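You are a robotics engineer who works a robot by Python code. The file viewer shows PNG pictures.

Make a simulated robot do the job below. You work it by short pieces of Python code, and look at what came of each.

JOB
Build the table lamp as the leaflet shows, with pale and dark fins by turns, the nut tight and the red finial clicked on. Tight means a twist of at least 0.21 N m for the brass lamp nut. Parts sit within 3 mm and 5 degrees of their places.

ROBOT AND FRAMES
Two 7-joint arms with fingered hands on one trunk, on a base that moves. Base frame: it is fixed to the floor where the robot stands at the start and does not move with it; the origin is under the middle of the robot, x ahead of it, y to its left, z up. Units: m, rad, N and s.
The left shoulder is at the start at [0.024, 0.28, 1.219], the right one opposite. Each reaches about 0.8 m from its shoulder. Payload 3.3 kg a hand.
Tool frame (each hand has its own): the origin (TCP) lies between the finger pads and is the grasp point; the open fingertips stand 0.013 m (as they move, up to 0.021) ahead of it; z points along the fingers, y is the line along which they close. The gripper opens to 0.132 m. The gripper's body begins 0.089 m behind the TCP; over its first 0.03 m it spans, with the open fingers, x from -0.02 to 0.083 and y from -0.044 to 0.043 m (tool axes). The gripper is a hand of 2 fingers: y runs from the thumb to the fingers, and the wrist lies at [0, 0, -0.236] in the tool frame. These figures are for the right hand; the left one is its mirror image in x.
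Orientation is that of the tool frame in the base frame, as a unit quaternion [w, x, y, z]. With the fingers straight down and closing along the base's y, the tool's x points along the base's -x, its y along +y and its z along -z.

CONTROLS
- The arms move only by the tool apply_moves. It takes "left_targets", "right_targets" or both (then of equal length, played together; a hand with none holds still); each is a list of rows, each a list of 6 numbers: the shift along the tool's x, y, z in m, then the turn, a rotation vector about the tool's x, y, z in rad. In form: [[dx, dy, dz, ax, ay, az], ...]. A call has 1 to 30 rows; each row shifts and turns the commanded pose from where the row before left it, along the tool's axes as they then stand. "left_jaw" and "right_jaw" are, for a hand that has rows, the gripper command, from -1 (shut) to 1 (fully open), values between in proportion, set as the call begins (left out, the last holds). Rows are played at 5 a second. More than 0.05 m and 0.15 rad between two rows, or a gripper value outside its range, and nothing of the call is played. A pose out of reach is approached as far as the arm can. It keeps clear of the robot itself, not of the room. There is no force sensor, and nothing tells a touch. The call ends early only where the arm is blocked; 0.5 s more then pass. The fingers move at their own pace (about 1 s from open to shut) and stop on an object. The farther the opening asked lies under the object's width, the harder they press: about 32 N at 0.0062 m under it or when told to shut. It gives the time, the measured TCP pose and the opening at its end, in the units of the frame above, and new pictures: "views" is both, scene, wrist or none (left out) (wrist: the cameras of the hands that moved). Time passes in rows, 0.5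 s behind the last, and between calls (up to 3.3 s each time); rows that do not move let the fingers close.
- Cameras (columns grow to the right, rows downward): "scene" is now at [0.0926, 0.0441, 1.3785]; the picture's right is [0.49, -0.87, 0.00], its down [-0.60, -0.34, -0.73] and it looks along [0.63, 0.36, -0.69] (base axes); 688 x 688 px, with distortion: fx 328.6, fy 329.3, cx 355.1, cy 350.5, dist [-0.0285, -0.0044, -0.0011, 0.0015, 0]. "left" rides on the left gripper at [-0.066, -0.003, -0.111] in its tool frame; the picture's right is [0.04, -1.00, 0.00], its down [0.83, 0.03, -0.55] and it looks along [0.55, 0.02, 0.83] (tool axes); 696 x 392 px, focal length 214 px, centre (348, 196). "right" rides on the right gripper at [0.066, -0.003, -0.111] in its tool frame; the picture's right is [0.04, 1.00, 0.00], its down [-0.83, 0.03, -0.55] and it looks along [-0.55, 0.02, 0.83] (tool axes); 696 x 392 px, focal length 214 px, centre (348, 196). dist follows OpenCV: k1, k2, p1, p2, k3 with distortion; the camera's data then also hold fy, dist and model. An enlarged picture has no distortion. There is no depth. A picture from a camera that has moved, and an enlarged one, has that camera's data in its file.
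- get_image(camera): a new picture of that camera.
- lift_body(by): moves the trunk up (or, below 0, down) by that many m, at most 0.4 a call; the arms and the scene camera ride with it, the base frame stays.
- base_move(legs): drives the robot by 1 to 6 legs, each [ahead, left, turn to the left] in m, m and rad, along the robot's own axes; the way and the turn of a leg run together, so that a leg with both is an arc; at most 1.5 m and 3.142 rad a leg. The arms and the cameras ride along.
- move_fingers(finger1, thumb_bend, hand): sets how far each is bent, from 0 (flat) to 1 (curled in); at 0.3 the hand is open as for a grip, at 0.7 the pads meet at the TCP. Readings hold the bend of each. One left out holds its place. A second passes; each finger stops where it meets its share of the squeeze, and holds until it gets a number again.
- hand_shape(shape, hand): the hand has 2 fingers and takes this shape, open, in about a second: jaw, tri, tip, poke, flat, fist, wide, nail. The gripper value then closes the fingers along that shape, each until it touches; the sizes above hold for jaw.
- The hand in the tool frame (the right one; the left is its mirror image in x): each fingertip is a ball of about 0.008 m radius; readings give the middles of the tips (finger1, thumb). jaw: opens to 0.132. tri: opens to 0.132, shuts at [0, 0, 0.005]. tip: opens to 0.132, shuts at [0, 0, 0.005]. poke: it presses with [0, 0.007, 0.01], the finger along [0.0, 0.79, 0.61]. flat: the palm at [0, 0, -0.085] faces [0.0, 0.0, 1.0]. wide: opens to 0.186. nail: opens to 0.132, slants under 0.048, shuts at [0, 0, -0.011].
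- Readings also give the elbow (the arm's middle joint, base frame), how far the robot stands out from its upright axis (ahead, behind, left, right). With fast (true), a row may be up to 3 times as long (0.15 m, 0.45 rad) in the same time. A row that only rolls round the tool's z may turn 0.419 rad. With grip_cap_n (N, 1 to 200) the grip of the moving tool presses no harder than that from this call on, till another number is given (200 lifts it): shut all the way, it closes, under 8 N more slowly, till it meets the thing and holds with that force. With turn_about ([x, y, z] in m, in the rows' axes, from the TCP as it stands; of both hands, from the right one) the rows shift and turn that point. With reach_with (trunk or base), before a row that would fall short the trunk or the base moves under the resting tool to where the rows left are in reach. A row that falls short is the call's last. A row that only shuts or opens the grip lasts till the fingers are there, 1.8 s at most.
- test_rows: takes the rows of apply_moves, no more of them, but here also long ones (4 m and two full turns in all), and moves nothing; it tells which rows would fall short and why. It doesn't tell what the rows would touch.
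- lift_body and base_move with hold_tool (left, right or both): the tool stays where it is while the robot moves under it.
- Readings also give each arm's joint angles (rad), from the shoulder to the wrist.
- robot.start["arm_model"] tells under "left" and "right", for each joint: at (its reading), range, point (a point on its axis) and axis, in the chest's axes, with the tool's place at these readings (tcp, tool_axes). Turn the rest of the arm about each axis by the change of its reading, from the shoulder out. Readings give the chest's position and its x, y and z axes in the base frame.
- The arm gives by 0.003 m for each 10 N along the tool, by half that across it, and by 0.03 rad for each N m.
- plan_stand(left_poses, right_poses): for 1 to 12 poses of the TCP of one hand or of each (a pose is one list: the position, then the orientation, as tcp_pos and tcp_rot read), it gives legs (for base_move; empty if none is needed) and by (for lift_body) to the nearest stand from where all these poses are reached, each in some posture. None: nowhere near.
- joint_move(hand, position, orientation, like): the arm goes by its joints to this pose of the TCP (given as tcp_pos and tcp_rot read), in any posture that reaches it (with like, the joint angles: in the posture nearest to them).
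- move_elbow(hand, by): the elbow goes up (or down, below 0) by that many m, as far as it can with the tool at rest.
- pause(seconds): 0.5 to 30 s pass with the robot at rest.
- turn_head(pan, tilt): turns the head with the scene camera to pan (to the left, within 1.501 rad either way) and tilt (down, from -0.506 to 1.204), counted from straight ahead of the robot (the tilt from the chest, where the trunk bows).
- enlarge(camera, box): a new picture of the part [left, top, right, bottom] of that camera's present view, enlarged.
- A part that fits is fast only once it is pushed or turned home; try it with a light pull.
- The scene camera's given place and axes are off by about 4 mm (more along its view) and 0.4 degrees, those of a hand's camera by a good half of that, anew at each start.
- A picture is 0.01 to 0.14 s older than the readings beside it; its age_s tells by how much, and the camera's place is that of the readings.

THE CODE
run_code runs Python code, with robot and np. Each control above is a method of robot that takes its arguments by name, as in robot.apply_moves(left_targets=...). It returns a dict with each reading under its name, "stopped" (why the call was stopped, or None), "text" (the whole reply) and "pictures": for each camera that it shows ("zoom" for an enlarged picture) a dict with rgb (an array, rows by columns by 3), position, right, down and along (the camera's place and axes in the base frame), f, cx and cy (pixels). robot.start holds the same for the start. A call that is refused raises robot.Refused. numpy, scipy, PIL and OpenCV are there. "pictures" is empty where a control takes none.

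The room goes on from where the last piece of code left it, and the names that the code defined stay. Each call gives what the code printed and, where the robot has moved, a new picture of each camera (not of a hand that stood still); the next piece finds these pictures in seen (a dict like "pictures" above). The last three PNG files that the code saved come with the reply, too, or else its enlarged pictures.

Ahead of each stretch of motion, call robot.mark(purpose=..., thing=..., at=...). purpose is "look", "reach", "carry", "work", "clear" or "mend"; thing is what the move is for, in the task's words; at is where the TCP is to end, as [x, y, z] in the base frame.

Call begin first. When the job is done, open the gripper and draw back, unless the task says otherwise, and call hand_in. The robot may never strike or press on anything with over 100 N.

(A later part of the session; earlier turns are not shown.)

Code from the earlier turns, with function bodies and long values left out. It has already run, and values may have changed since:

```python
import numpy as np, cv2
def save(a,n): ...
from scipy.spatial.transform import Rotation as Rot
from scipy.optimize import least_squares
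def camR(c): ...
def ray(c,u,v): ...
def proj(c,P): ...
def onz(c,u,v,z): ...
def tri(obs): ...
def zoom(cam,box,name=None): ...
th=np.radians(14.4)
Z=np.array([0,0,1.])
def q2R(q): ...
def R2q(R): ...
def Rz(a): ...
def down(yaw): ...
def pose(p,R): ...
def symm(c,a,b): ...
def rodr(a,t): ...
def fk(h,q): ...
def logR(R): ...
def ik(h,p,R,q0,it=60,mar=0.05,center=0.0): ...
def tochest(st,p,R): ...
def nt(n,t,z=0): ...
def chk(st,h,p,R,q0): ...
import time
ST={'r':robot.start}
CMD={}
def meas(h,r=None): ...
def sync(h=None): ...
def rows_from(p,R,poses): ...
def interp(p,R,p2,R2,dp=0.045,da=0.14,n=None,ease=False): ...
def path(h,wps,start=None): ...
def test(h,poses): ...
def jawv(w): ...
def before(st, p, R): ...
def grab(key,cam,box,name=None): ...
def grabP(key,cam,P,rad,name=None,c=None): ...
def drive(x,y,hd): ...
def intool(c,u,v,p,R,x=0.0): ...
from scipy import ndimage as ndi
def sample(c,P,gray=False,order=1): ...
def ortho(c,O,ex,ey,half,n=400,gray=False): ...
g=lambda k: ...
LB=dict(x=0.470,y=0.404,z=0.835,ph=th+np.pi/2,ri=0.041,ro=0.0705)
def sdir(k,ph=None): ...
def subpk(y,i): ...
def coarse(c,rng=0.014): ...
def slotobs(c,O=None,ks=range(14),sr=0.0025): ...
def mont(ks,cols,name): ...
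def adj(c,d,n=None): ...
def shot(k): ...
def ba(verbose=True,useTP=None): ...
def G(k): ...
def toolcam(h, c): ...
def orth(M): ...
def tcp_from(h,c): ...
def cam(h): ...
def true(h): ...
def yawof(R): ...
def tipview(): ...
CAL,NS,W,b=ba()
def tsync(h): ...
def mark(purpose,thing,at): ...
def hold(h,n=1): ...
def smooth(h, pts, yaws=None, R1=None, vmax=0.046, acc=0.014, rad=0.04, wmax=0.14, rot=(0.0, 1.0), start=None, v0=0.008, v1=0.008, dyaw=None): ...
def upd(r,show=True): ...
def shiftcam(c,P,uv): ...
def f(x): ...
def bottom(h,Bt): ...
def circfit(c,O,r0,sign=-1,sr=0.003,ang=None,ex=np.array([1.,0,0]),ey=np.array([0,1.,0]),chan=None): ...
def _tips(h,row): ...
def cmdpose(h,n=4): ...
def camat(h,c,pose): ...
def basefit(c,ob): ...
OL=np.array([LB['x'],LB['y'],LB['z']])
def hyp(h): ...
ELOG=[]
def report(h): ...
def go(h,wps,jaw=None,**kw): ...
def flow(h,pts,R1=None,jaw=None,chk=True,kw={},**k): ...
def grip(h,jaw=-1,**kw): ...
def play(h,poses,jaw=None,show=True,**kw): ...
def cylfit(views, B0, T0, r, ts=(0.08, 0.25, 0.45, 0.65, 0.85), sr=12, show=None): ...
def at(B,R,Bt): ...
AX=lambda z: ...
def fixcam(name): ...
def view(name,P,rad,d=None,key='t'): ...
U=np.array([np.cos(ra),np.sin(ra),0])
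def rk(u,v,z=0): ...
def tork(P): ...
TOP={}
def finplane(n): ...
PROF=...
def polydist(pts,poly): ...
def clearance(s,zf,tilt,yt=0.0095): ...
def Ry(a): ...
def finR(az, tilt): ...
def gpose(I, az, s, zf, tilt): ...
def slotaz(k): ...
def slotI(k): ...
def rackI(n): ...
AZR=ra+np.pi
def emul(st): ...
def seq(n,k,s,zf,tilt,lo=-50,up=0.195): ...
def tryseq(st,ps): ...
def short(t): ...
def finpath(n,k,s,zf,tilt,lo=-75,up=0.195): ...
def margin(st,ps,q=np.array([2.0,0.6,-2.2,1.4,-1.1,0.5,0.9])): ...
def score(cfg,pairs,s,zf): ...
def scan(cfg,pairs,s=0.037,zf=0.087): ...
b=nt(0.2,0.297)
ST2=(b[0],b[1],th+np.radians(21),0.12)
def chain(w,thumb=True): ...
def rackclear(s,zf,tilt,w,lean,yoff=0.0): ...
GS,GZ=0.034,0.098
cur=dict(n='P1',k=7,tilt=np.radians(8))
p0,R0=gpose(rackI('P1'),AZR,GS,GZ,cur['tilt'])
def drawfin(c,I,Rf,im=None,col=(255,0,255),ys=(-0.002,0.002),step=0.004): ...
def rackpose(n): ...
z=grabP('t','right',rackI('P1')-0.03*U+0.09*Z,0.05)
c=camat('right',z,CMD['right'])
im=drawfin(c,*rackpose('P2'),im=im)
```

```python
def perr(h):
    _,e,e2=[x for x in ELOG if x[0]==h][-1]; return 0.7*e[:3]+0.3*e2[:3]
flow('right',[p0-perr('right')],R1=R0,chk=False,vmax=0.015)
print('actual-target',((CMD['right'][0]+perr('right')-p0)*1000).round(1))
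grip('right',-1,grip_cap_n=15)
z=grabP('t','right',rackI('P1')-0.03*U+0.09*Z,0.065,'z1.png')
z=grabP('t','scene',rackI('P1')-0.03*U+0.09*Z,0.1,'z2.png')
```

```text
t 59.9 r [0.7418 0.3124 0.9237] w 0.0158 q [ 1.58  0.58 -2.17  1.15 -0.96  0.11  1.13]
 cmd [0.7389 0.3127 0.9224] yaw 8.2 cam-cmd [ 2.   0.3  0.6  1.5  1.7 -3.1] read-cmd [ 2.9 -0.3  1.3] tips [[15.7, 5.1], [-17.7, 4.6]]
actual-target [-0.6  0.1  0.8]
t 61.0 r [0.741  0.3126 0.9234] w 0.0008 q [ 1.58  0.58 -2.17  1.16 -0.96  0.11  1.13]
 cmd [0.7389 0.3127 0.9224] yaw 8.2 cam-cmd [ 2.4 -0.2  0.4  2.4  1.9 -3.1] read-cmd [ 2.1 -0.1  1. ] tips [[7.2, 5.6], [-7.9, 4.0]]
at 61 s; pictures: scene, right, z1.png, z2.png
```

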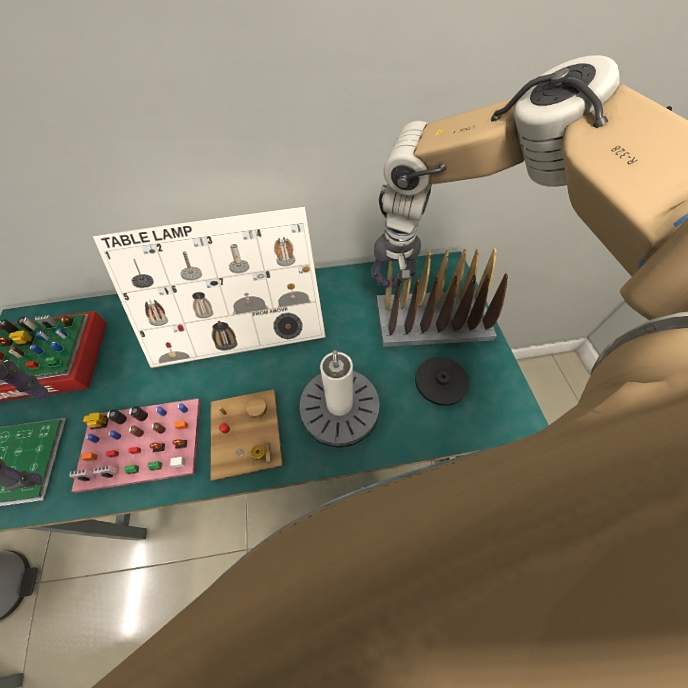

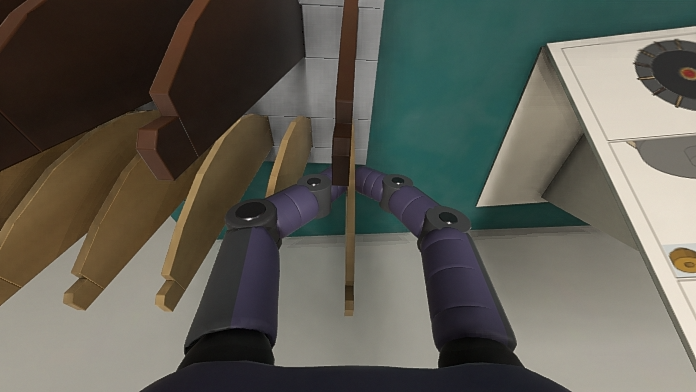

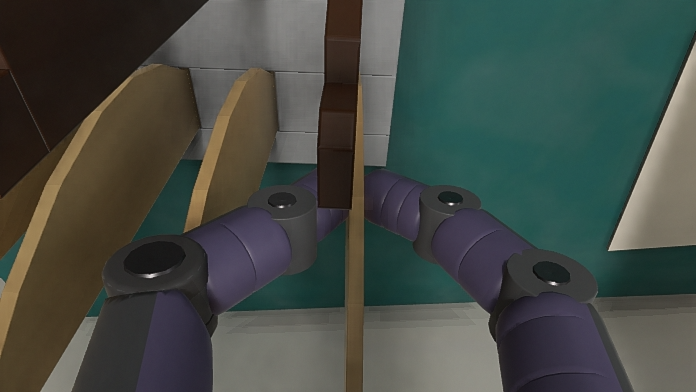

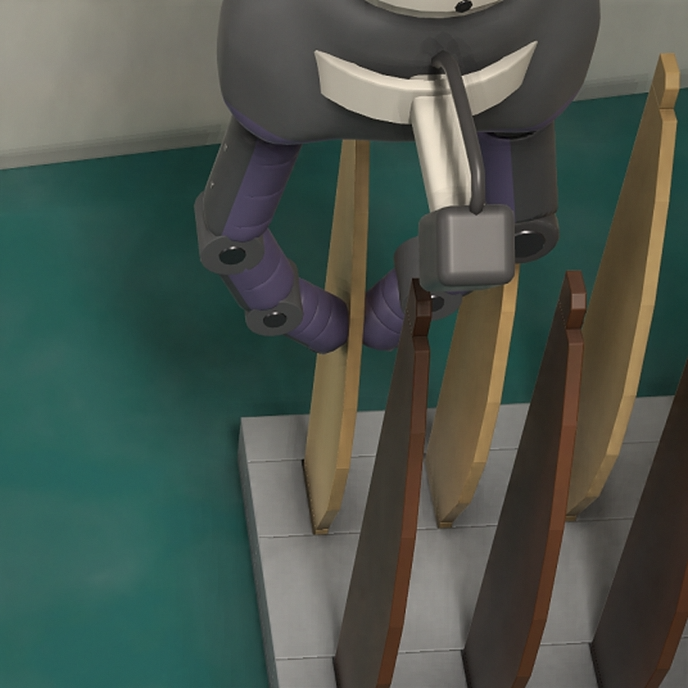

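```python
p1,R1=gpose(slotI(7),slotaz(7),GS,GZ,cur['tilt']); p,R=CMD['right']
mark('carry','pale fin',p1)
flow('right',[p+0.2*Z,p1+0.19*Z,p1+0.15*Z],R1=R1,rot=(0.3,0.9),rad=0.05,v0=0.005)
I=slotI(7)+0.15*Z; Rf=Rz(slotaz(7))
cs=view('scene',I+0.02*sdir(7)[0]+0.07*Z,0.11,key='i_s'); save(drawfin(cs,I,Rf),'z1.png')
z=grabP('i_r','right',I+0.03*sdir(7)[0]+0.08*Z,0.07); cr=adj(z,CAL['right']); save(drawfin(cr,I,Rf),'z2.png')
cs2=view('scene',I+0.02*sdir(7)[0],0.035,key='i_s2'); save(cs2['rgb'],'z3.png')
```

```text
t 65.2 r [0.4958 0.3346 1.0778] w 0.0012 q [ 2.05  0.72 -2.    2.34 -1.13  0.13  0.39]
 cmd [0.4943 0.334  1.0782] yaw 104.3 cam-cmd [ 1.6  0.8 -0.9 -2.4  1.  -6.1] read-cmd [ 1.5  0.6 -0.4] tips [[7.2, 5.6], [-7.3, 3.3]]
at 65 s; pictures: scene, right, z1.png, z2.png, z3.png
```

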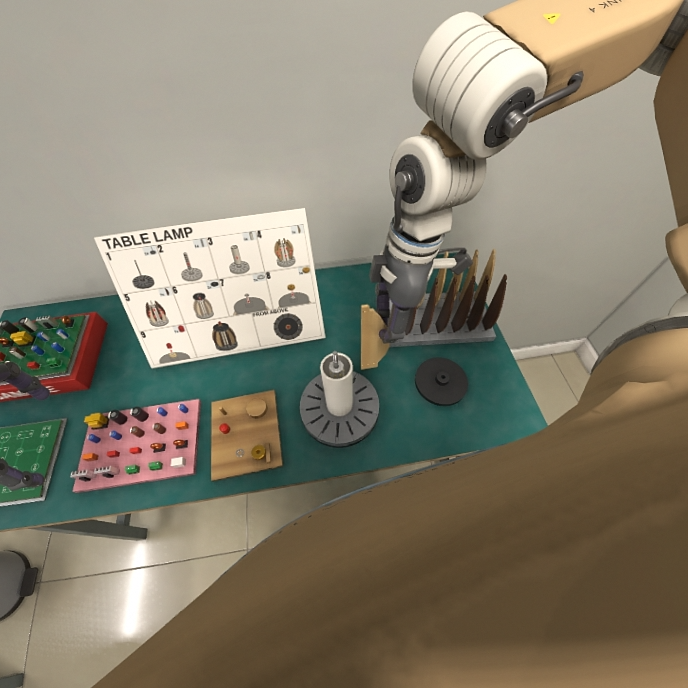

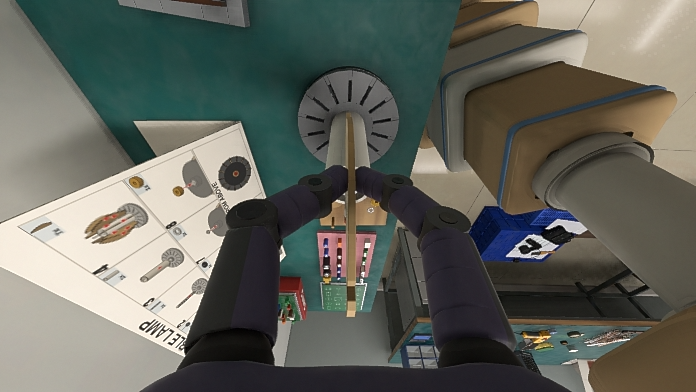

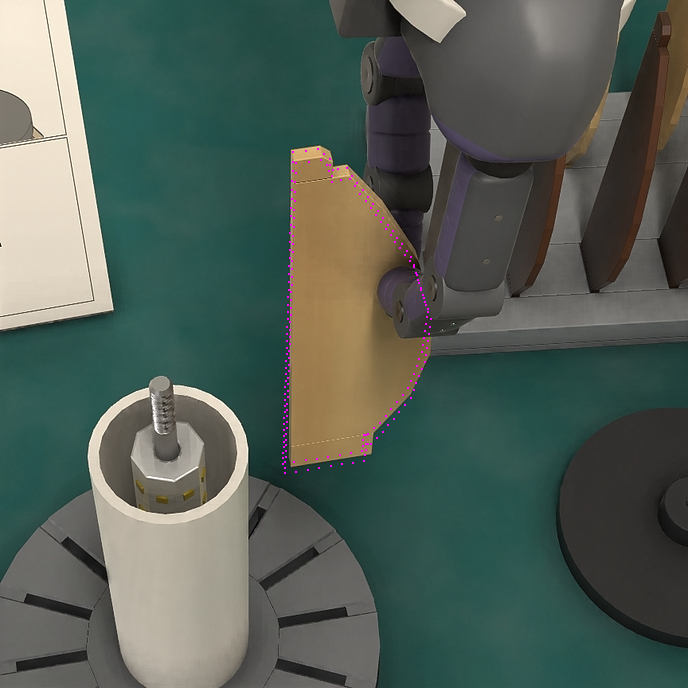

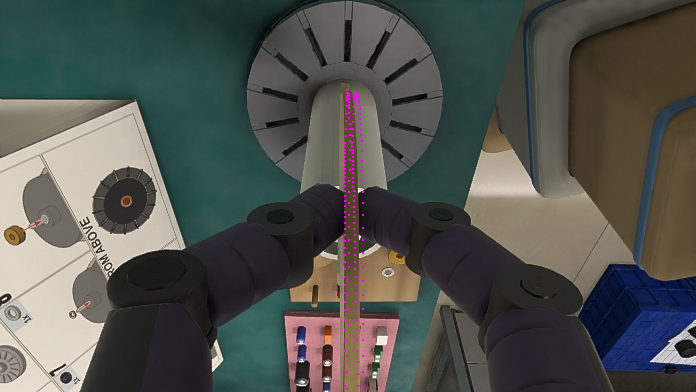

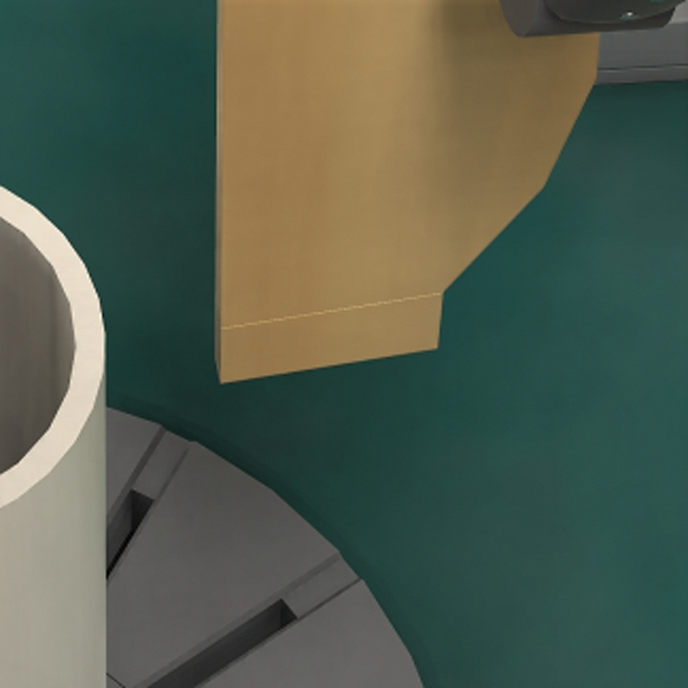

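```python
PROF=np.array([(0,-14),(30,-14),(30,0),(41.5,23),(46.5,48),(45.5,75),(38,105),(15.5,152),(10.5,152),(10.5,157),(7,162),(0,162)],float)/1000
HT=0.002
def fin_samples(c,I,Rf,step=0.004,zr=(-1,1)):
    # points of the fin's edges that lie on its silhouette, with outward normals
    H,Wd=c['rgb'].shape[:2]; n=len(PROF); A=np.c_[PROF[:,0],np.full(n,-HT),PROF[:,1]]; B=A+[0,2*HT,0]
    pa,pb=proj(c,I+A@Rf.T),proj(c,I+B@Rf.T); S=3; m=np.zeros((H*S,Wd*S),np.uint8); f=lambda q:np.round(((np.clip(q,-3000,3000)+0.5)*S-0.5)*16).astype(np.int32)
    cv2.fillPoly(m,[f(pa)],1,shift=4); cv2.fillPoly(m,[f(pb)],1,shift=4)
    for i in range(n): j=(i+1)%n; cv2.fillPoly(m,[f(np.array([pa[i],pa[j],pb[j],pb[i]]))],1,shift=4)
    E=[(X[i],X[(i+1)%n]) for X in(A,B) for i in range(n)]+[(A[i],B[i]) for i in range(n)]; out=[]
    for a,b in E:
        ua,ub=proj(c,I+np.array([a,b])@Rf.T); L=np.linalg.norm(ub-ua)
        if L<5: continue
        k=int(np.clip(L/10,1,np.linalg.norm(b-a)/0.001)); e=(ub-ua)/L; nn=np.array([-e[1],e[0]])
        Q=a+(b-a)*((np.arange(k)+0.5)/k)[:,None]; UV=proj(c,I+Q@Rf.T)
        for q,u in zip(Q,UV):
            if not(12<u[0]<Wd-12 and 12<u[1]<H-12) or not zr[0]<=q[2]<=zr[1]: continue
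            g_=lambda d:m[int(round((u[1]+d*nn[1]+.5)*S-.5)),int(round((u[0]+d*nn[0]+.5)*S-.5))]
            i1,i2=g_(0.9),g_(-0.9)
            if i1!=i2: out.append((q,u,nn if i2 else -nn,e))
    return out
def segdist(o,d,a,b):
    # distance between the ray piece o..o+d and the segment a..b
    ts=np.linspace(0,1,9); P=a+(b-a)*ts[:,None]; s=np.clip((P-o)@d/(d@d),0,1); return np.linalg.norm(o+s[:,None]*d-P,axis=1).min()
def occluders(h='right'):
    p,R=true(h); t=np.array(ST['r'][h+'_fingertips']); oc=[]
    for sg,tp in((1,t[0]),(-1,t[1])):
        y=abs(tp[1]); f=(y-0.0095)/0.0095; ch=[np.array([0,tp[1],tp[2]]),np.array([0,sg*(0.0243+0.0082*f),-0.014]),np.array([0,sg*(0.043+0.005*f),-0.045]),np.array([0,sg*0.036,-0.09])]
        for a,b,r in zip(ch[:-1],ch[1:],(0.011,0.015,0.016)): oc.append((p+R@a,p+R@b,r))
    return oc,[(p+R@[0,-0.015,-0.125],p+R@[0,0.015,-0.125],0.045),(p+R@[0,0,-0.15],p+R@[0,0,-0.3],0.06),(p+R@[0.04,0,-0.13],p+R@[0.075,0,-0.12],0.025)]
def feat(img,kind):
    a=img.astype(np.float32)+6; s=a.sum(-1)
    return (a[...,0]-a[...,2])/s*300 if kind=='P' else (a[...,0]-a[...,1])/s*400
def finfit(views,I,Rf,kind,G0=None,sp=(0.003,0.002,0.002),sr=(0.05,0.05,0.04),rngs=(0.004,0.002,0.001),others=()):
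    # views: (camera, own hand?); pose = turn about the grip point + shift, in the fin's axes
    G0=np.array([GS,0,GZ]) if G0 is None else G0; x=np.zeros(6); oc,body=occluders(); tube=[(AX(0.83),AX(0.96),0.031),(AX(0.96),AX(0.985),0.034),(AX(0.98),AX(1.033),0.006)]
    def pose(x): R=Rf@Rot.from_rotvec(x[3:]).as_matrix(); return I+Rf@(G0+x[:3])-R@G0,R
    F=[feat(c['rgb'],kind) for c,_ in views]
    for rg_ in rngs:
        Ii,Ri=pose(x); ob=[]
        for vi,(c,own) in enumerate(views):
            o=np.array(c['position'])
            for q,u,nn,e in fin_samples(c,Ii,Ri):
                P=Ii+Ri@q
                if P[2]<LB['z']+0.001: continue
                if any(segdist(o,(P-o)*(1.1 if j<len(oc) else 1),a,b)<r for j,(a,b,r) in enumerate(oc+([] if own else body+tube+list(others)))): continue
                ppm=c['f']/((P-o)@c['along']); rng=max(3,rg_*ppm); s=np.arange(-rng-2,rng+2.01,0.5); pts=(u+s[:,None,None]*nn+np.linspace(-2,2,5)[None,:,None]*e).astype(np.float32)
                pf=cv2.remap(F[vi],pts[...,0],pts[...,1],cv2.INTER_LINEAR,borderMode=cv2.BORDER_REPLICATE).mean(1); pc=cv2.remap(c['rgb'].astype(np.float32),pts[...,0],pts[...,1],cv2.INTER_LINEAR,borderMode=cv2.BORDER_REPLICATE).mean(1)
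                gd=-np.gradient(ndi.gaussian_filter1d(pf,2.0)); i=4+gd[4:-4].argmax()
                if gd[i]<1.2 or i in(4,len(s)-5): continue
                gc=np.linalg.norm(np.gradient(ndi.gaussian_filter1d(pc,1.5,axis=0),axis=0),axis=1); j=i-3+gc[i-3:i+4].argmax()
                sj=subpk(gc,j) if (abs(j-i)<3 and gc[j]>2) else subpk(gd,i)
                ob.append((vi,q,u+nn*(s[0]+0.5*sj),nn,ppm))
        vi_=np.array([o[0] for o in ob]); Q=np.array([o[1] for o in ob]); UU=np.array([o[2] for o in ob]); NN=np.array([o[3] for o in ob]); ppm=np.array([o[4] for o in ob])
        sg=np.maximum(0.6,0.00025*ppm)*np.where([views[v][1] for v in vi_],1,1.6)
        def f(x):
            Ii,Ri=pose(x); r=np.zeros(len(ob))
            for v,(c,_) in enumerate(views):
                m=vi_==v
                if m.any(): r[m]=((proj(c,Ii+Q[m]@Ri.T)-UU[m])*NN[m]).sum(1)
            return np.r_[r/sg,x[:3]/sp,x[3:]/sr]
        def rho(z):
            n=len(ob); o=np.vstack([np.log1p(z),1/(1+z),-1/(1+z)**2]); o[0,n:]=z[n:];o[1,n:]=1;o[2,n:]=0; return o
        s=least_squares(f,x,loss=rho,x_scale=[1e-3]*3+[1e-2]*3); x=s.x
    r=f(x)[:len(ob)]; info=[(int((vi_==v).sum()),int((np.abs(r[vi_==v])<1.5).sum())) for v in range(len(views))]
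    return (*pose(x),x,info)
def held(h,tilt,pose=None):
    p,R=pose or true(h); Rf=R@Ry(tilt)@np.diag([1.,-1,-1]); return p+R@[0,-0.0005,0.0045]-Rf@[GS,0,GZ],Rf
I0,Rf0=held('right',cur['tilt']); print(I0-I,Rf0)
cr2=adj(grabP('i_r2','right',I+0.04*sdir(7)[0]+0.04*Z,0.03),CAL['right'])
t0=time.time(); I1,Rf1,x,info=finfit([(cr,True),(cr2,True),(cs,False)],I0,Rf0,'P'); print(x,info,time.time()-t0)
save(drawfin(cr2,I1,Rf1),'z1.png')
y=-HT if (np.array(cs['position'])-I1)@Rf1[:,1]<0 else HT
c3=view('scene',I+0.01*sdir(7)[0]+0.15*Z,0.035,key='i_s3'); ims=[]
for c,zc in((c3,0.14),(cs,0.08),(cs2,0.015)):
    im=ortho(c,I1+Rf1@[0.02,y,zc],Rf1[:,0],-Rf1[:,2],(0.03,0.035),361).astype(np.uint8).copy()
    for a,b in zip(PROF,np.roll(PROF,-1,0)):
        for t in np.linspace(0,1,int(np.linalg.norm(b-a)/0.002)+1):
            s,z=a+(b-a)*t; cv2.circle(im,(int(round(180+(s-0.02)*6000)),int(round(210-(z-zc)*6000))),1,(255,0,255),-1)
    ims.append(im)
mont(ims,3,'z2.png')
```

```text
[ 0.0017  0.0006 -0.001 ] [[ 0.2413  0.9704  0.001 ]
 [-0.9704  0.2413  0.0024]
 [ 0.0021 -0.0016  1.    ]]
[ 0.001  -0.0005  0.0049  0.0026 -0.0149  0.041 ] [(67, 62), (65, 57), (52, 48)] 2.421271324157715
at 65 s; pictures: z1.png, z2.png
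```

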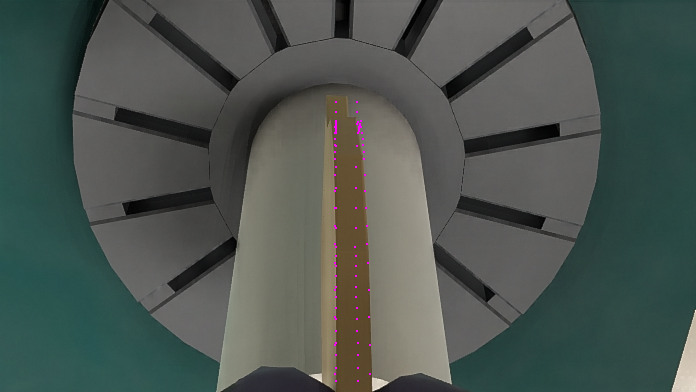

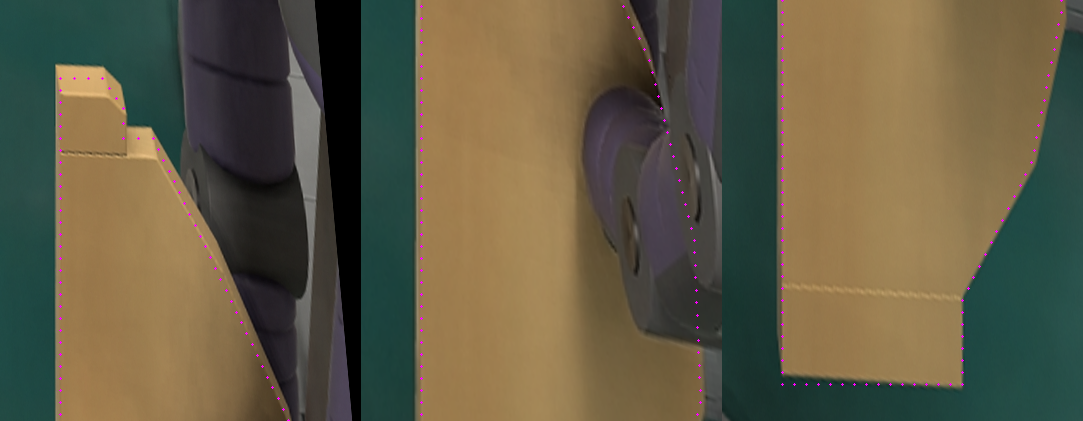

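```python
def fin_edges(c,I,Rf,pitch=9):
    # visible edge points of the fin: (point, direction, outward 3D hint, is silhouette)
    H,Wd=c['rgb'].shape[:2]; n=len(PROF); o=Rf.T@(np.array(c['position'])-I); o2=o[[0,2]]
    d=np.roll(PROF,-1,0)-PROF; nrm=np.c_[d[:,1],-d[:,0]]; nrm/=np.linalg.norm(nrm,axis=1)[:,None]
    fv=((o2-PROF)*nrm).sum(1)>0; sv={-1:o[1]<-HT,1:o[1]>HT}; E=[]
    for i in range(n):
        j=(i+1)%n
        for sg in(-1,1):
            if fv[i] or sv[sg]:
                inn=np.array([0,-sg,0.]) if fv[i] else -np.array([nrm[i,0],0,nrm[i,1]])
                E.append((np.array([PROF[i,0],sg*HT,PROF[i,1]]),np.array([PROF[j,0],sg*HT,PROF[j,1]]),inn,fv[i]!=sv[sg]))
        if fv[i]!=fv[i-1]:
            e=d[i] if fv[i] else -d[i-1]; e=e/np.linalg.norm(e)
            E.append((np.array([PROF[i,0],-HT*.8,PROF[i,1]]),np.array([PROF[i,0],HT*.8,PROF[i,1]]),np.array([e[0],0,e[1]]),True))
    out=[]
    for a,b,inn,sil in E:
        ua,ub=proj(c,I+np.array([a,b])@Rf.T); L=np.linalg.norm(ub-ua)
        if L<4: continue
        cross=a[1]!=b[1]; k=int(np.clip(L/(pitch if not cross else 2.5),1,40 if not cross else 6)); e=(ub-ua)/L; nn=np.array([-e[1],e[0]])
        Q=a+(b-a)*((np.arange(k)+0.5)/k)[:,None]; UV=proj(c,I+Q@Rf.T)
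        if (proj(c,I+Rf@(Q[0]+inn*0.001))[0]-UV[0])@nn>0: nn=-nn
        for q,u in zip(Q,UV):
            if not(8<u[0]<Wd-8 and 8<u[1]<H-8): continue
            Pr=q+(o-q)/np.linalg.norm(o-q)*np.linspace(0.001,0.12,60)[:,None]; ins=np.abs(Pr[:,1])<HT-0.0002
            if ins.any() and (polydist(Pr[ins][:,[0,2]],PROF)[1]>0.0002).any(): continue
            out.append((q,nn,sil,cross))
    return out
def finfit(views,I,Rf,kind,G0=None,sp=(0.002,0.0012,0.002),sr=(0.025,0.025,0.015),others=(),x0=None,seed=0):
    G0=np.array([GS,0,GZ]) if G0 is None else G0; oc,body=occluders(); tube=[(AX(0.83),AX(0.96),0.031),(AX(0.96),AX(0.985),0.034),(AX(0.98),AX(1.033),0.006)]
    sig=np.r_[sp,sr]; x=np.zeros(6) if x0 is None else x0.copy(); rng=np.random.default_rng(seed)
    def pose(x): R=Rf@Rot.from_rotvec(x[3:]).as_matrix(); return I+Rf@(G0+x[:3])-R@G0,R
    def prep(x,blur):
        Ii,Ri=pose(x); D=[]
        for c,own in views:
            o=np.array(c['position']); es=[]
            for q,nn,sil,cr_ in fin_edges(c,Ii,Ri):
                P=Ii+Ri@q
                if P[2]<LB['z']+0.001: continue
                if any(segdist(o,(P-o)*(1.1 if j<len(oc) else 1),a,b)<r for j,(a,b,r) in enumerate(oc+([] if own else body+tube+list(others)))): continue
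                es.append((q,nn,sil,cr_))
            if not es: continue
            Q=np.array([e[0] for e in es]); NN=np.array([e[1] for e in es]); sil=np.array([e[2] for e in es]); wt=np.where([e[3] for e in es],1.5,1.0)*(1 if own else 0.7)
            u0=proj(c,Ii+Q@Ri.T); J=np.zeros((len(Q),6))
            for j in range(6):
                dx=np.zeros(6); dx[j]=1e-4; I2,R2=pose(x+dx); J[:,j]=((proj(c,I2+Q@R2.T)-u0)*NN).sum(1)/1e-4
            s=np.arange(-60,60.01,0.5); e=np.c_[NN[:,1],-NN[:,0]]; pts=u0[:,None,None]+s[None,:,None,None]*NN[:,None,None]+np.array([-1.5,0,1.5])[None,None,:,None]*e[:,None,None]
            pts=pts.reshape(len(Q),-1,2).astype(np.float32); im=cv2.remap(c['rgb'].astype(np.float32),pts[...,0],pts[...,1],cv2.INTER_LINEAR,borderMode=cv2.BORDER_REPLICATE).reshape(len(Q),len(s),3,3).mean(2)
            lg=np.log(im+12); gc=np.linalg.norm(ndi.gaussian_filter1d(lg,1.6,axis=1,order=1),axis=2); F=feat(im,kind)
            Fs=ndi.gaussian_filter1d(F,1.5,axis=1); ins=np.roll(Fs,5,1); outs=np.roll(Fs,-5,1); thr=THR[kind]
            ok=1/(1+np.exp(-(ins-thr)/3)); no=1/(1+np.exp((outs-ins+5)/3))
            sc=np.tanh(gc/0.05)*np.where(sil[:,None],ok*(0.25+0.75*no),0.8*ok)
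            sc=sc*(0.4+0.6*(gc/ndi.maximum_filter1d(gc+1e-6,7,axis=1))**2)
            ppm=c['f']/((Ii+Ri@G0-o)@c['along']); D.append((J,ndi.gaussian_filter1d(sc,max(0.8,blur*ppm*2),axis=1),wt,sc,sil))
        return D
    def score(D,X,x):
        t=-1.0*((X/sig)**2).sum(1)*0.5
        for J,sc,wt,_,_ in D:
            i=np.clip(((X-x)@J.T+60)*2,0,239.999); i0=i.astype(int); f=i-i0; r=np.arange(len(J))
            t+=((sc[r,i0]*(1-f)+sc[r,i0+1]*f)*wt).sum(1)
        return t
    for blur,sd,npop,its in((0.0003,1.0,6000,12),(0.00012,0.3,2500,10),(0.0,0.08,1000,10)):
        D=prep(x,blur); mu=x.copy(); C=np.diag((sig*sd)**2)
        for it in range(its):
            X=rng.multivariate_normal(mu,C,npop); X[0]=mu; t=score(D,X,x); el=X[np.argsort(-t)[:npop//25]]; best=el[0]; mu=el.mean(0); C=np.cov(el.T)*1.5+np.diag((sig*0.002)**2)
        xo=x; x=best
    info=[]
    for J,scb,wt,sc,sil in D:
        i=np.clip(np.round(((x-xo)@J.T+60)*2).astype(int),0,240); info.append((len(J),round(float(sc[np.arange(len(J)),i].mean()),2)))
    return (*pose(x),x,info)
THR=dict(P=25,D=8)
def showfit(c,I,Rf,im=None):
    im=c['rgb'].copy() if im is None else im
    for q,nn,sil,cr_ in fin_edges(c,I,Rf):
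        u,v=proj(c,I+Rf@q)[0]; im[int(round(v)):int(round(v))+2,int(round(u))]=(255,0,255) if sil else (0,255,255)
    return im
PROF=np.array([(0,-15),(30,-15),(30,0),(41.5,22),(46.5,48),(45.5,75),(38,105),(26,132),(16,152),(11,152),(11,159),(8,162),(0,162)],float)/1000
t0=time.time(); I1,Rf1,x,info=finfit([(cr,True),(cr2,True),(cs,False)],I0,Rf0,'P',sp=(0.002,0.0012,0.003)); print(x,info,time.time()-t0)
save(cv2.resize(showfit(cr2,I1,Rf1)[60:392,250:450],None,fx=2,fy=2,interpolation=cv2.INTER_NEAREST),'z1.png')
def orthofit(items,I1,Rf1):
    ims=[]
    for c,zc in items:
        y=-HT if (np.array(c['position'])-I1)@Rf1[:,1]<0 else HT
        im=ortho(c,I1+Rf1@[0.023,y,zc],Rf1[:,0],-Rf1[:,2],(0.03,0.04),361).astype(np.uint8).copy()
        for a,b in zip(PROF,np.roll(PROF,-1,0)):
            for t in np.linspace(0,1,int(np.linalg.norm(b-a)/0.002)+1):
                s,z=a+(b-a)*t; cv2.circle(im,(int(round(180+(s-0.023)*6000)),int(round(240-(z-zc)*6000))),1,(255,0,255),-1)
        ims.append(im)
    mont(ims,3,'z2.png')
orthofit(((c3,0.13),(cs,0.075),(cs2,0.02)),I1,Rf1)
```

```text
[ 0.0013 -0.0004  0.0019  0.0164 -0.0166 -0.0023] [(85, 0.66), (98, 0.62), (109, 0.6)] 5.319331169128418
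at 65 s; pictures: z1.png, z2.png
```

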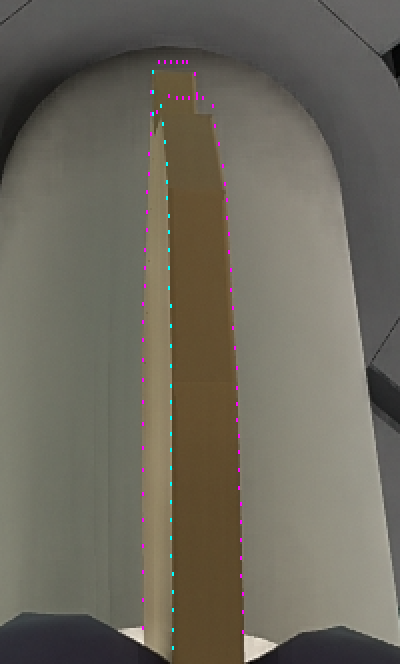

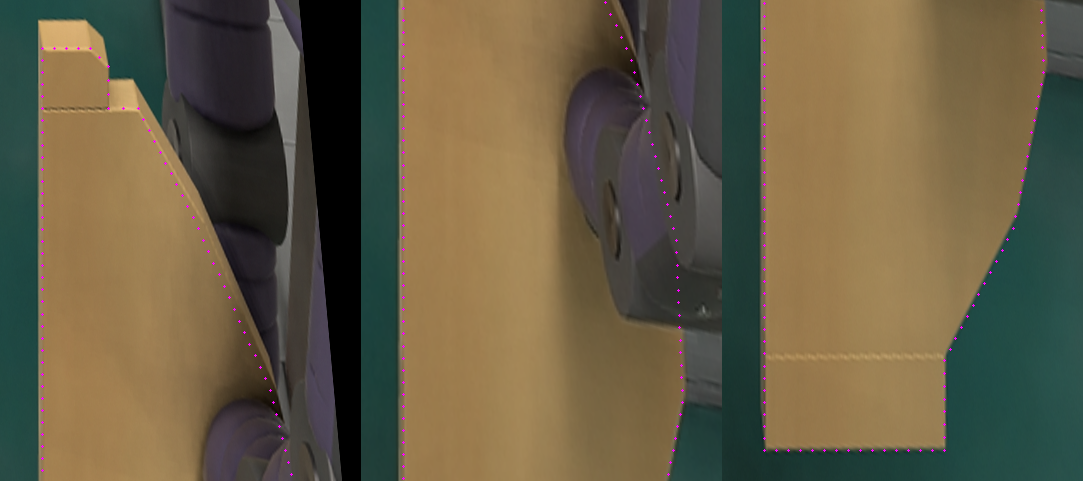

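```python
PROF=np.array([(0,-14.8),(30,-14.8),(30,0.7),(42.1,24.5),(47,48),(45.5,75.5),(37.5,105.5),(26.8,133),(16,151.7),(11,151.7),(11,158.7),(8,161.6),(0,161.6)],float)/1000
ZB=-0.0148; CO=np.array([0.030,0,ZB])
def ownviews(I,Rf):
    h='right'; c0=cam(h); vs=[]
    for q,rad in(([0.04,0,0.03],0.028),([0.012,0,0.145],0.022)):
        vs.append((adj(grabP('t',h,I+Rf@np.array(q),rad,c=c0),CAL[h]),True))
    return vs,tcp_from(h,c0)
def inhand(kind,Ft=None,tight=1.0):
    pr=true('right')
    I0,Rf0=held('right',cur['tilt'],pr) if Ft is None else (pr[0]+pr[1]@Ft[0],pr[1]@Ft[1])
    vs,pr=ownviews(I0,Rf0)
    I1,Rf1,x,info=finfit(vs,I0,Rf0,kind,sp=np.array([0.0015,0.001,0.0015])*tight,sr=np.array([0.025,0.02,0.015])*tight)
    print(' fit',(x*1000).round(1),info); p,R=pr
    return (R.T@(I1-p),R.T@Rf1),vs,(I1,Rf1)
def toolfor(Ft,k,dr,dy,h,theta):
    # tool pose that puts the foot's outer corner at the seat + (dr, dy) and h above the base's top, leaned out by theta
    e,t=sdir(k); Rf=Rz(slotaz(k))@Ry(theta); C=OL+(SEAT+dr)*e+dy*t+h*Z; I=C-Rf@CO; R=Rf@Ft[1].T
    return I-R@Ft[0],R
SEAT=0.0721
Ft,vs,(I2,Rf2)=inhand('P'); print(I2-I1,logR(Rf2@Rf1.T))
mont([showfit(c,I2,Rf2)[:,250:450] for c,_ in vs],2,'z1.png')
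```

```text
fit [  0.1  -0.5   2.1  16.5 -19.4  -3.1] [(99, 0.7), (90, 0.73)]
[-0.0002  0.0008  0.0001] [-0.0028 -0.0008 -0.0009]
at 65 s; pictures: z1.png
```

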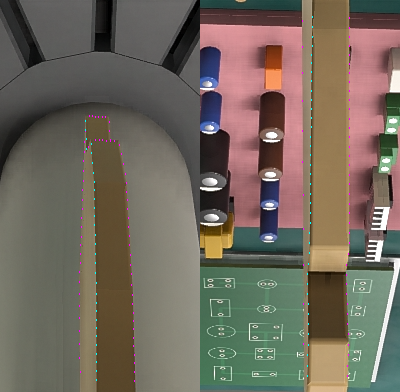

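```python
def basecorr(h='right',c0=None,k=None):
    # where the base appears in this camera's pose reading: shift x, y, z and turn
    obs=[]
    z=grabP('t',h,OL+(0.03*sdir(k)[0] if k is not None else 0),0.06,c=c0); c=adj(z,CAL[h]); O=coarse(c,0.005) if False else OL
    _,ob=slotobs(c,O); 
    x,rms,n=basefit(c,ob); _,ob=slotobs(c,OL+[x[0],x[1],0],sr=0.0015); x,rms,n=basefit(c,ob)
    return x,rms,ob,c
def measure(kind,Ft,k,tight=0.5,show='z1.png'):
    Ft,vs,(I1,Rf1)=inhand(kind,Ft,tight); x,rms,ob,cb=basecorr('right',k=k)
    Cb=Rz(-x[2]); fix=lambda P:OL+Cb@(np.array(P)-OL-[x[0],x[1],0])
    e,t=sdir(k); co=fix(I1+Rf1@CO)-OL; ci=fix(I1+Rf1@[0,0,ZB])-OL; Rw=Cb@Rf1; ang=logR(Rz(-slotaz(k))@Rw)
    p,R=true('right'); act=(fix(p),Cb@R)
    print(f' base {(x*1000).round(1)} rms {rms:.1f} n {len(ob)} | outer dr {1000*(co@e-SEAT):.1f} dy {1000*co@t:.1f} h {1000*co[2]:.1f} | inner dy {1000*ci@t:.1f} h {1000*ci[2]:.1f} | roll,pitch,yaw {np.degrees(ang).round(1)}')
    if show:
        c=vs[0][0]; im=showfit(c,I1,Rf1); unfix=lambda P:OL+[x[0],x[1],0]+Cb.T@(P-OL)
        for kk in(k-1,k,k+1):
            e_,t_=sdir(kk)
            for r in np.linspace(LB['ri'],LB['ro'],8):
                for y in(-0.0022,0.0022):
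                    u,v=proj(c,unfix(OL+r*e_+y*t_))[0]
                    if 0<u<695 and 0<v<391: im[int(round(v)),int(round(u))]=(0,255,0)
        save(np.hstack([im[:,170:530],showfit(vs[1][0],I1,Rf1)[:,280:420]]),show)
    return Ft,act,dict(dr=co@e-SEAT,dy=co@t,h=co[2],dyi=ci@t,ang=ang)
def tocmd(act,target,h='right'):
    # the aim that brings the measured pose to the target pose
    pc,Rc=CMD[h]; return pc+(target[0]-act[0]),target[1]@act[1].T@Rc
TH=np.radians(5); k=7
pt,Rt=toolfor(Ft,k,-0.002,0,0.010,TH)
flow('right',[pt-perr('right')],R1=Rt,v1=0.005)
Ft,act,m=measure('P',Ft,k)
c=adj(grabP('t','right',OL+0.057*sdir(7)[0],0.03),CAL['right']); save(c['rgb'],'z2.png')
c=view('scene',OL+0.057*sdir(7)[0]+0.01*Z,0.035); save(c['rgb'],'z3.png')
```

```text
t 67.6 r [0.4947 0.3275 0.9526] w 0.0012 q [ 1.66  0.83 -2.14  2.2  -0.86 -0.25  0.04]
 cmd [0.4952 0.3258 0.9508] yaw 104.3 cam-cmd [ 2.1  0.9  2.2  1.   0.2 -4.6] read-cmd [-0.5  1.7  1.8] tips [[7.2, 5.6], [-7.3, 3.3]]
 fit [ 0.1  0.   0.4  3.3 -5.9 -1.3] [(100, 0.74), (89, 0.76)]
 base [ 1.5  0.3 -3.6] rms 1.5 n 5 | outer dr -1.4 dy -0.2 h 13.3 | inner dy -0.2 h 15.8 | roll,pitch,yaw [ 0.2  4.7 -0.1]
at 68 s; pictures: scene, right, z1.png, z2.png, z3.png
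```

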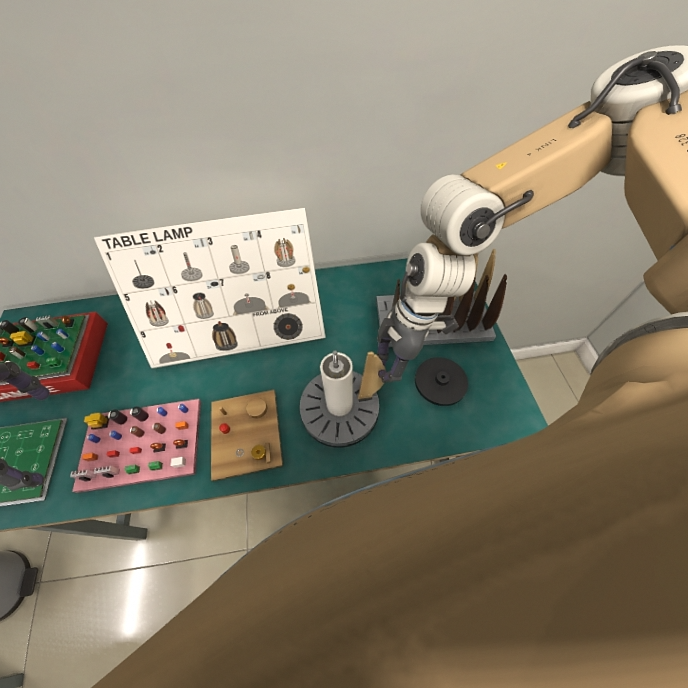

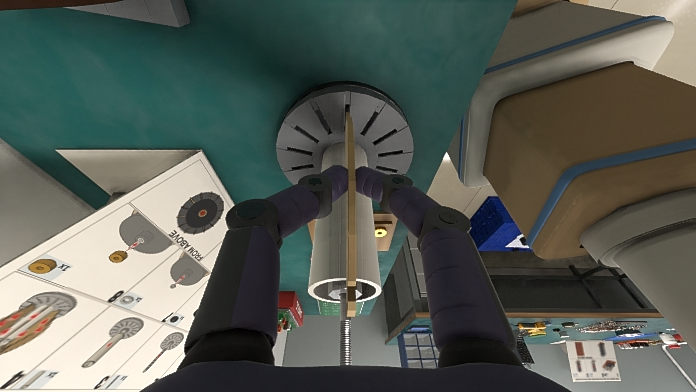

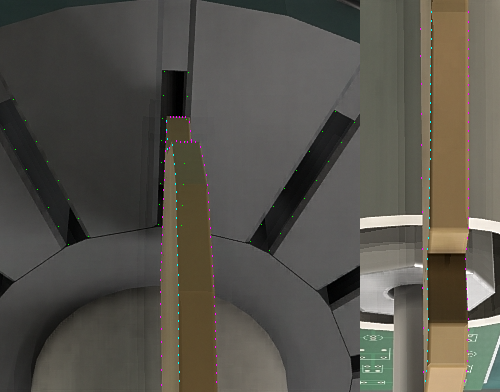

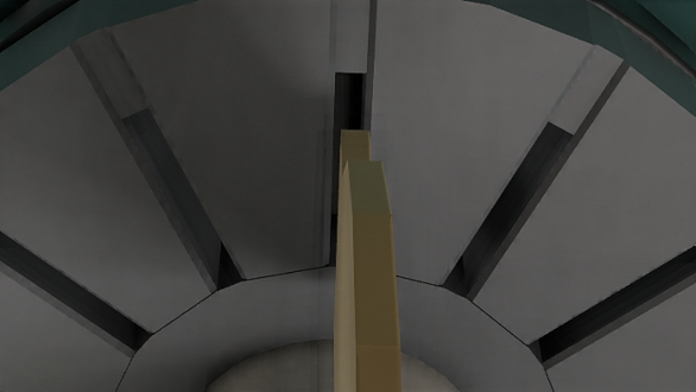

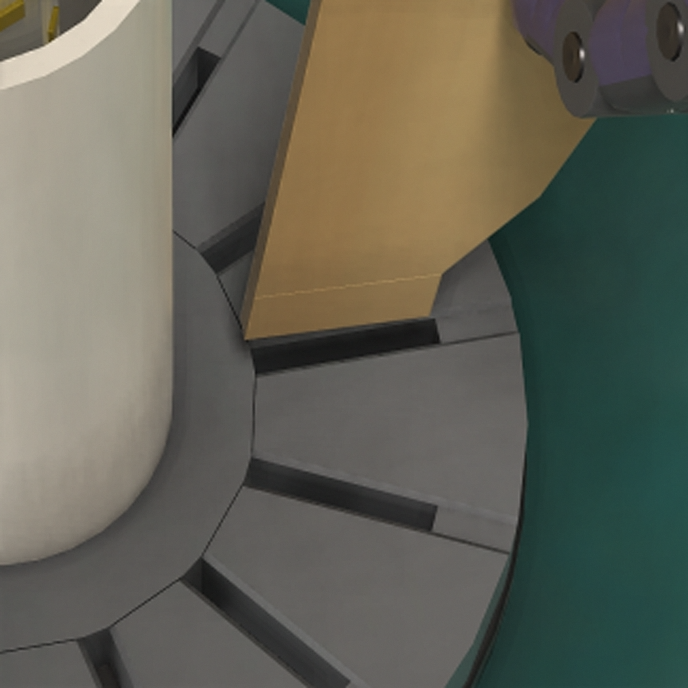

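```python
SD=dict(ri=0.0418,ro=0.0723,wt=0.00315,wb=0.0022,zc=0.001)
def base_edges(ks):
    E=[]
    for k in ks:
        e,t=sdir(k)
        for y in(-0.0012,0,0.0012): E+= [(OL+SD['ro']*e+y*t,t,e,0,k),(OL+SD['ri']*e+y*t,t,-e,1,k)]
        for sg in(-1,1):
            for r in np.linspace(0.045,0.081,7): E.append((OL+r*e+sg*SD['wt']*t,e,sg*t,2,k))
            for r in np.linspace(0.046,0.068,5): E.append((OL+r*e+sg*SD['wb']*t-SD['zc']*Z,e,sg*t,3,k))
    return E
def basefit2(cs_,sig=(0.0012,0.0012,0.0008,0.003),dims=False,seed=0):
    rng=np.random.default_rng(seed); D=[]; sig=np.array(list(sig)+([0.0004]*4 if dims else []))
    for c in cs_:
        H,Wd=c['rgb'].shape[:2]; E=base_edges(range(14)); P=np.array([e[0] for e in E]); Dd=np.array([e[1] for e in E]); On=np.array([e[2] for e in E]); ty=np.array([e[3] for e in E])
        u0=proj(c,P); e=proj(c,P+0.001*Dd)-u0; e/=np.linalg.norm(e,axis=1)[:,None]; NN=np.c_[-e[:,1],e[:,0]]; NN*=np.sign(((proj(c,P+0.001*On)-u0)*NN).sum(1))[:,None]
        o=np.array(c['position']); v=o-P; lat=(v*On).sum(1)/v[:,2]
        ok=(u0[:,0]>10)&(u0[:,0]<Wd-10)&(u0[:,1]>10)&(u0[:,1]<H-10)&~((ty==3)&(lat>0.8))
        ok&=np.array([segdist(o,p_-o,AX(0.83),AX(0.985))>0.031 for p_ in P])
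        P,NN,e,u0,ty,On=P[ok],NN[ok],e[ok],u0[ok],ty[ok],On[ok]
        mv=[np.tile(a,(len(P),1)) for a in np.eye(3)]+[np.cross(Z,P-OL)]+([On*(ty==j)[:,None] for j in range(4)] if dims else [])
        J=np.stack([((proj(c,P+1e-4*m)-u0)*NN).sum(1)/1e-4 for m in mv],1)
        s=np.arange(-40,40.01,0.5); pts=(u0[:,None,None]+s[None,:,None,None]*NN[:,None,None]+np.array([-2,-1,0,1,2])[None,None,:,None]*e[:,None,None]).reshape(len(P),-1,2).astype(np.float32)
        im=cv2.remap(c['rgb'].astype(np.float32),pts[...,0],pts[...,1],cv2.INTER_LINEAR,borderMode=cv2.BORDER_REPLICATE).reshape(len(P),len(s),5,3).mean(2)
        gray=ndi.minimum_filter1d(((im.max(2)-im.min(2))<0.12*im.mean(2)+5).astype(float),9,axis=1)
        gd=ndi.gaussian_filter1d(np.log(im.mean(2)+8),1.8,axis=1,order=1); gd=np.where((ty==2)[:,None],np.abs(gd),np.maximum(gd,0))
        sc=np.tanh(gd/np.where(ty==2,0.02,0.05)[:,None])*gray*(0.3+0.7*(gd/ndi.maximum_filter1d(gd+1e-6,7,axis=1))**2)
        D.append((J,sc,np.choose(ty,[1.6,1.2,0.6,0.7]),c['f']/((OL-o)@c['along'])))
    mu=np.zeros(len(sig))
    for blur,sd,its in((0.0004,1,8),(0.00015,0.3,8),(0,0.08,8)):
        C=np.diag((sig*sd)**2); S=[ndi.gaussian_filter1d(sc,max(0.8,blur*ppm*2),axis=1) for J,sc,wt,ppm in D]
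        for it in range(its):
            X=rng.multivariate_normal(mu,C,1500); X[0]=mu; t=-0.5*((X/sig)**2).sum(1)
            for (J,_,wt,_),sc in zip(D,S):
                i=np.clip((X@J.T+40)*2,0,159.999); i0=i.astype(int); f=i-i0; r=np.arange(len(J)); t+=((sc[r,i0]*(1-f)+sc[r,i0+1]*f)*wt).sum(1)
            el=X[np.argsort(-t)[:60]]; mu=el.mean(0); C=np.cov(el.T)*1.5+np.diag((sig*0.002)**2)
    return mu,t.max()
def baseviews(h,k,c0=None):
    c0=c0 or cam(h); return [adj(grabP('t',h,OL+0.052*sdir(k)[0],0.036,c=c0),CAL[h]),adj(grabP('t',h,OL+0.025*sdir(k)[0],0.055,c=c0),CAL[h])]
bv=baseviews('right',7)
print(basefit2(bv,dims=True)); print(basefit2(bv)); print(basefit2(bv[:1]),basefit2(bv[1:]))
sv=[view('scene',OL,0.088)]; print(basefit2(sv,dims=True)); print(basefit2([G('b_l_base')],dims=True))
```

```text
(array([ 0.0017,  0.0004,  0.0011, -0.    ,  0.0007, -0.0003,  0.0001,  0.    ]), np.float64(246.60003348971574))
(array([ 0.0021, -0.0009,  0.0029, -0.0001]), np.float64(237.84837689297865))
(array([ 0.0021, -0.001 ,  0.0031, -0.0002]), np.float64(90.79921302032295)) (array([ 0.002 , -0.0006,  0.0024,  0.0005]), np.float64(142.18196571097633))
(array([ 0.    , -0.0006, -0.    ,  0.0007,  0.0001,  0.0001, -0.0009,  0.0002]), np.float64(188.13175205960042))
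(array([ 0.0001, -0.0001, -0.0001,  0.0029, -0.0001, -0.    ,  0.0001,  0.    ]), np.float64(137.75319500157417))
at 68 s; pictures: 461_zoom.png, 462_zoom.png, 464_zoom.png
```

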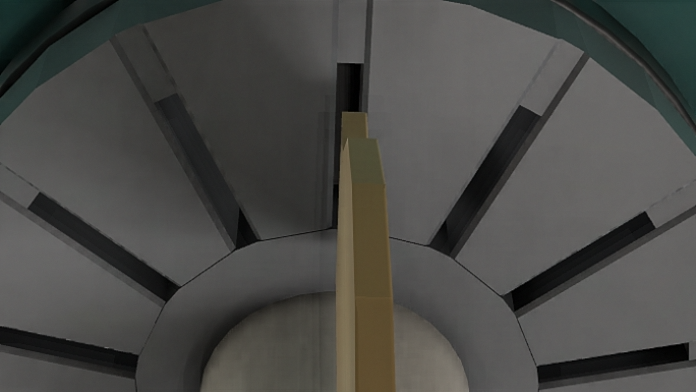

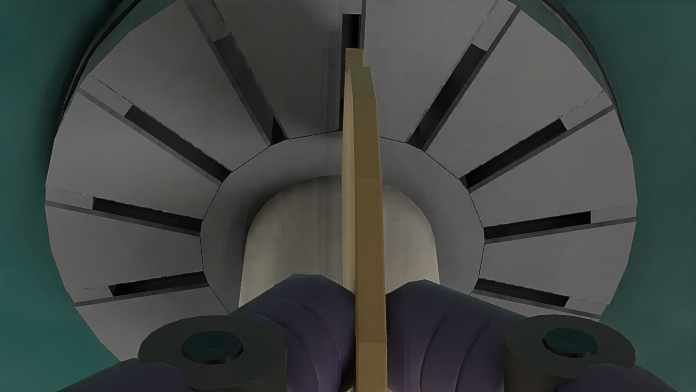

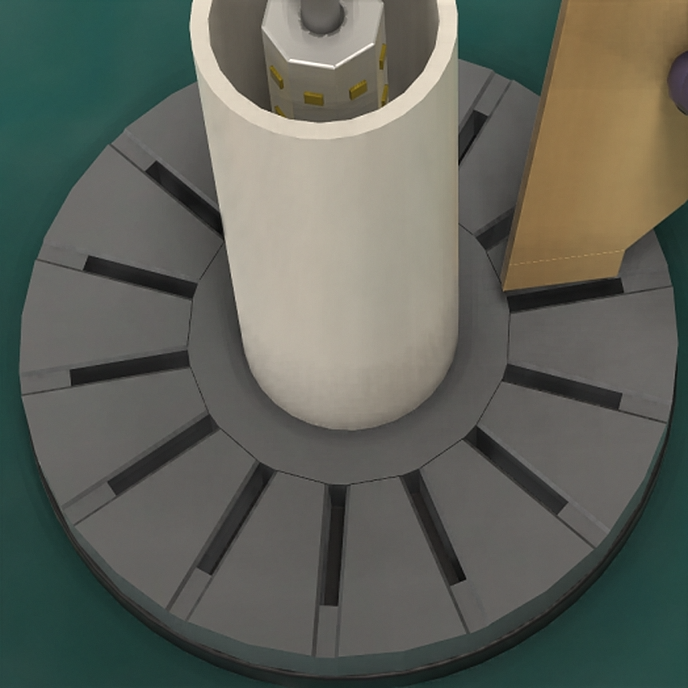

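```python
def measure(kind,Ft,k,tight=0.5,show='z1.png'):
    Ft,vs,(I1,Rf1)=inhand(kind,Ft,tight); bv=baseviews('right',k); x,sc=basefit2(bv,sig=(0.0018,0.0018,0.002,0.003))
    Cb=Rz(-x[3]); fix=lambda P:OL+Cb@(np.array(P)-OL-x[:3])
    e,t=sdir(k); co=fix(I1+Rf1@CO)-OL; ci=fix(I1+Rf1@[0,0,ZB])-OL; Rw=Cb@Rf1; ang=logR(Rz(-slotaz(k))@Rw)
    p,R=true('right'); act=(fix(p),Cb@R)
    print(f' base {(x*1000).round(1)} sc {sc:.0f} | outer dr {1000*(co@e-SEAT):.1f} dy {1000*co@t:.1f} h {1000*co[2]:.1f} | inner dy {1000*ci@t:.1f} h {1000*ci[2]:.1f} | roll,pitch,yaw {np.degrees(ang).round(1)}')
    if show:
        c=vs[0][0]; im=showfit(c,I1,Rf1); unfix=lambda P:OL+x[:3]+Cb.T@(P-OL)
        for E in base_edges((k-1,k,k+1)):
            u,v=proj(c,unfix(E[0]))[0]
            if 0<u<695 and 0<v<391 and E[3]!=3: im[int(round(v)),int(round(u))]=(0,255,0)
        save(np.hstack([im[:,170:530],showfit(vs[1][0],I1,Rf1)[:,280:420]]),show)
    return Ft,act,dict(dr=co@e-SEAT,dy=co@t,h=co[2],dyi=ci@t,ang=ang,I=fix(I1),Rf=Rw)
SEAT=0.0722
Ft,act,m=measure('P',Ft,k)
cs=view('scene',OL+0.057*sdir(7)[0]+0.01*Z,0.035); xs,_=basefit2([view('scene',OL,0.088)]); cs['position']=cs['position']-xs[:3]
save(showfit(cs,m['I'],m['Rf']),'z2.png')
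```

```text
fit [-0.   0.   0.1  0.1 -0.6  1.4] [(100, 0.72), (89, 0.78)]
 base [ 2.1 -1.   3.   0.1] sc 245 | outer dr -2.8 dy -0.7 h 10.4 | inner dy -0.6 h 12.8 | roll,pitch,yaw [ 0.2  4.7 -0.3]
at 68 s; pictures: z1.png, z2.png
```

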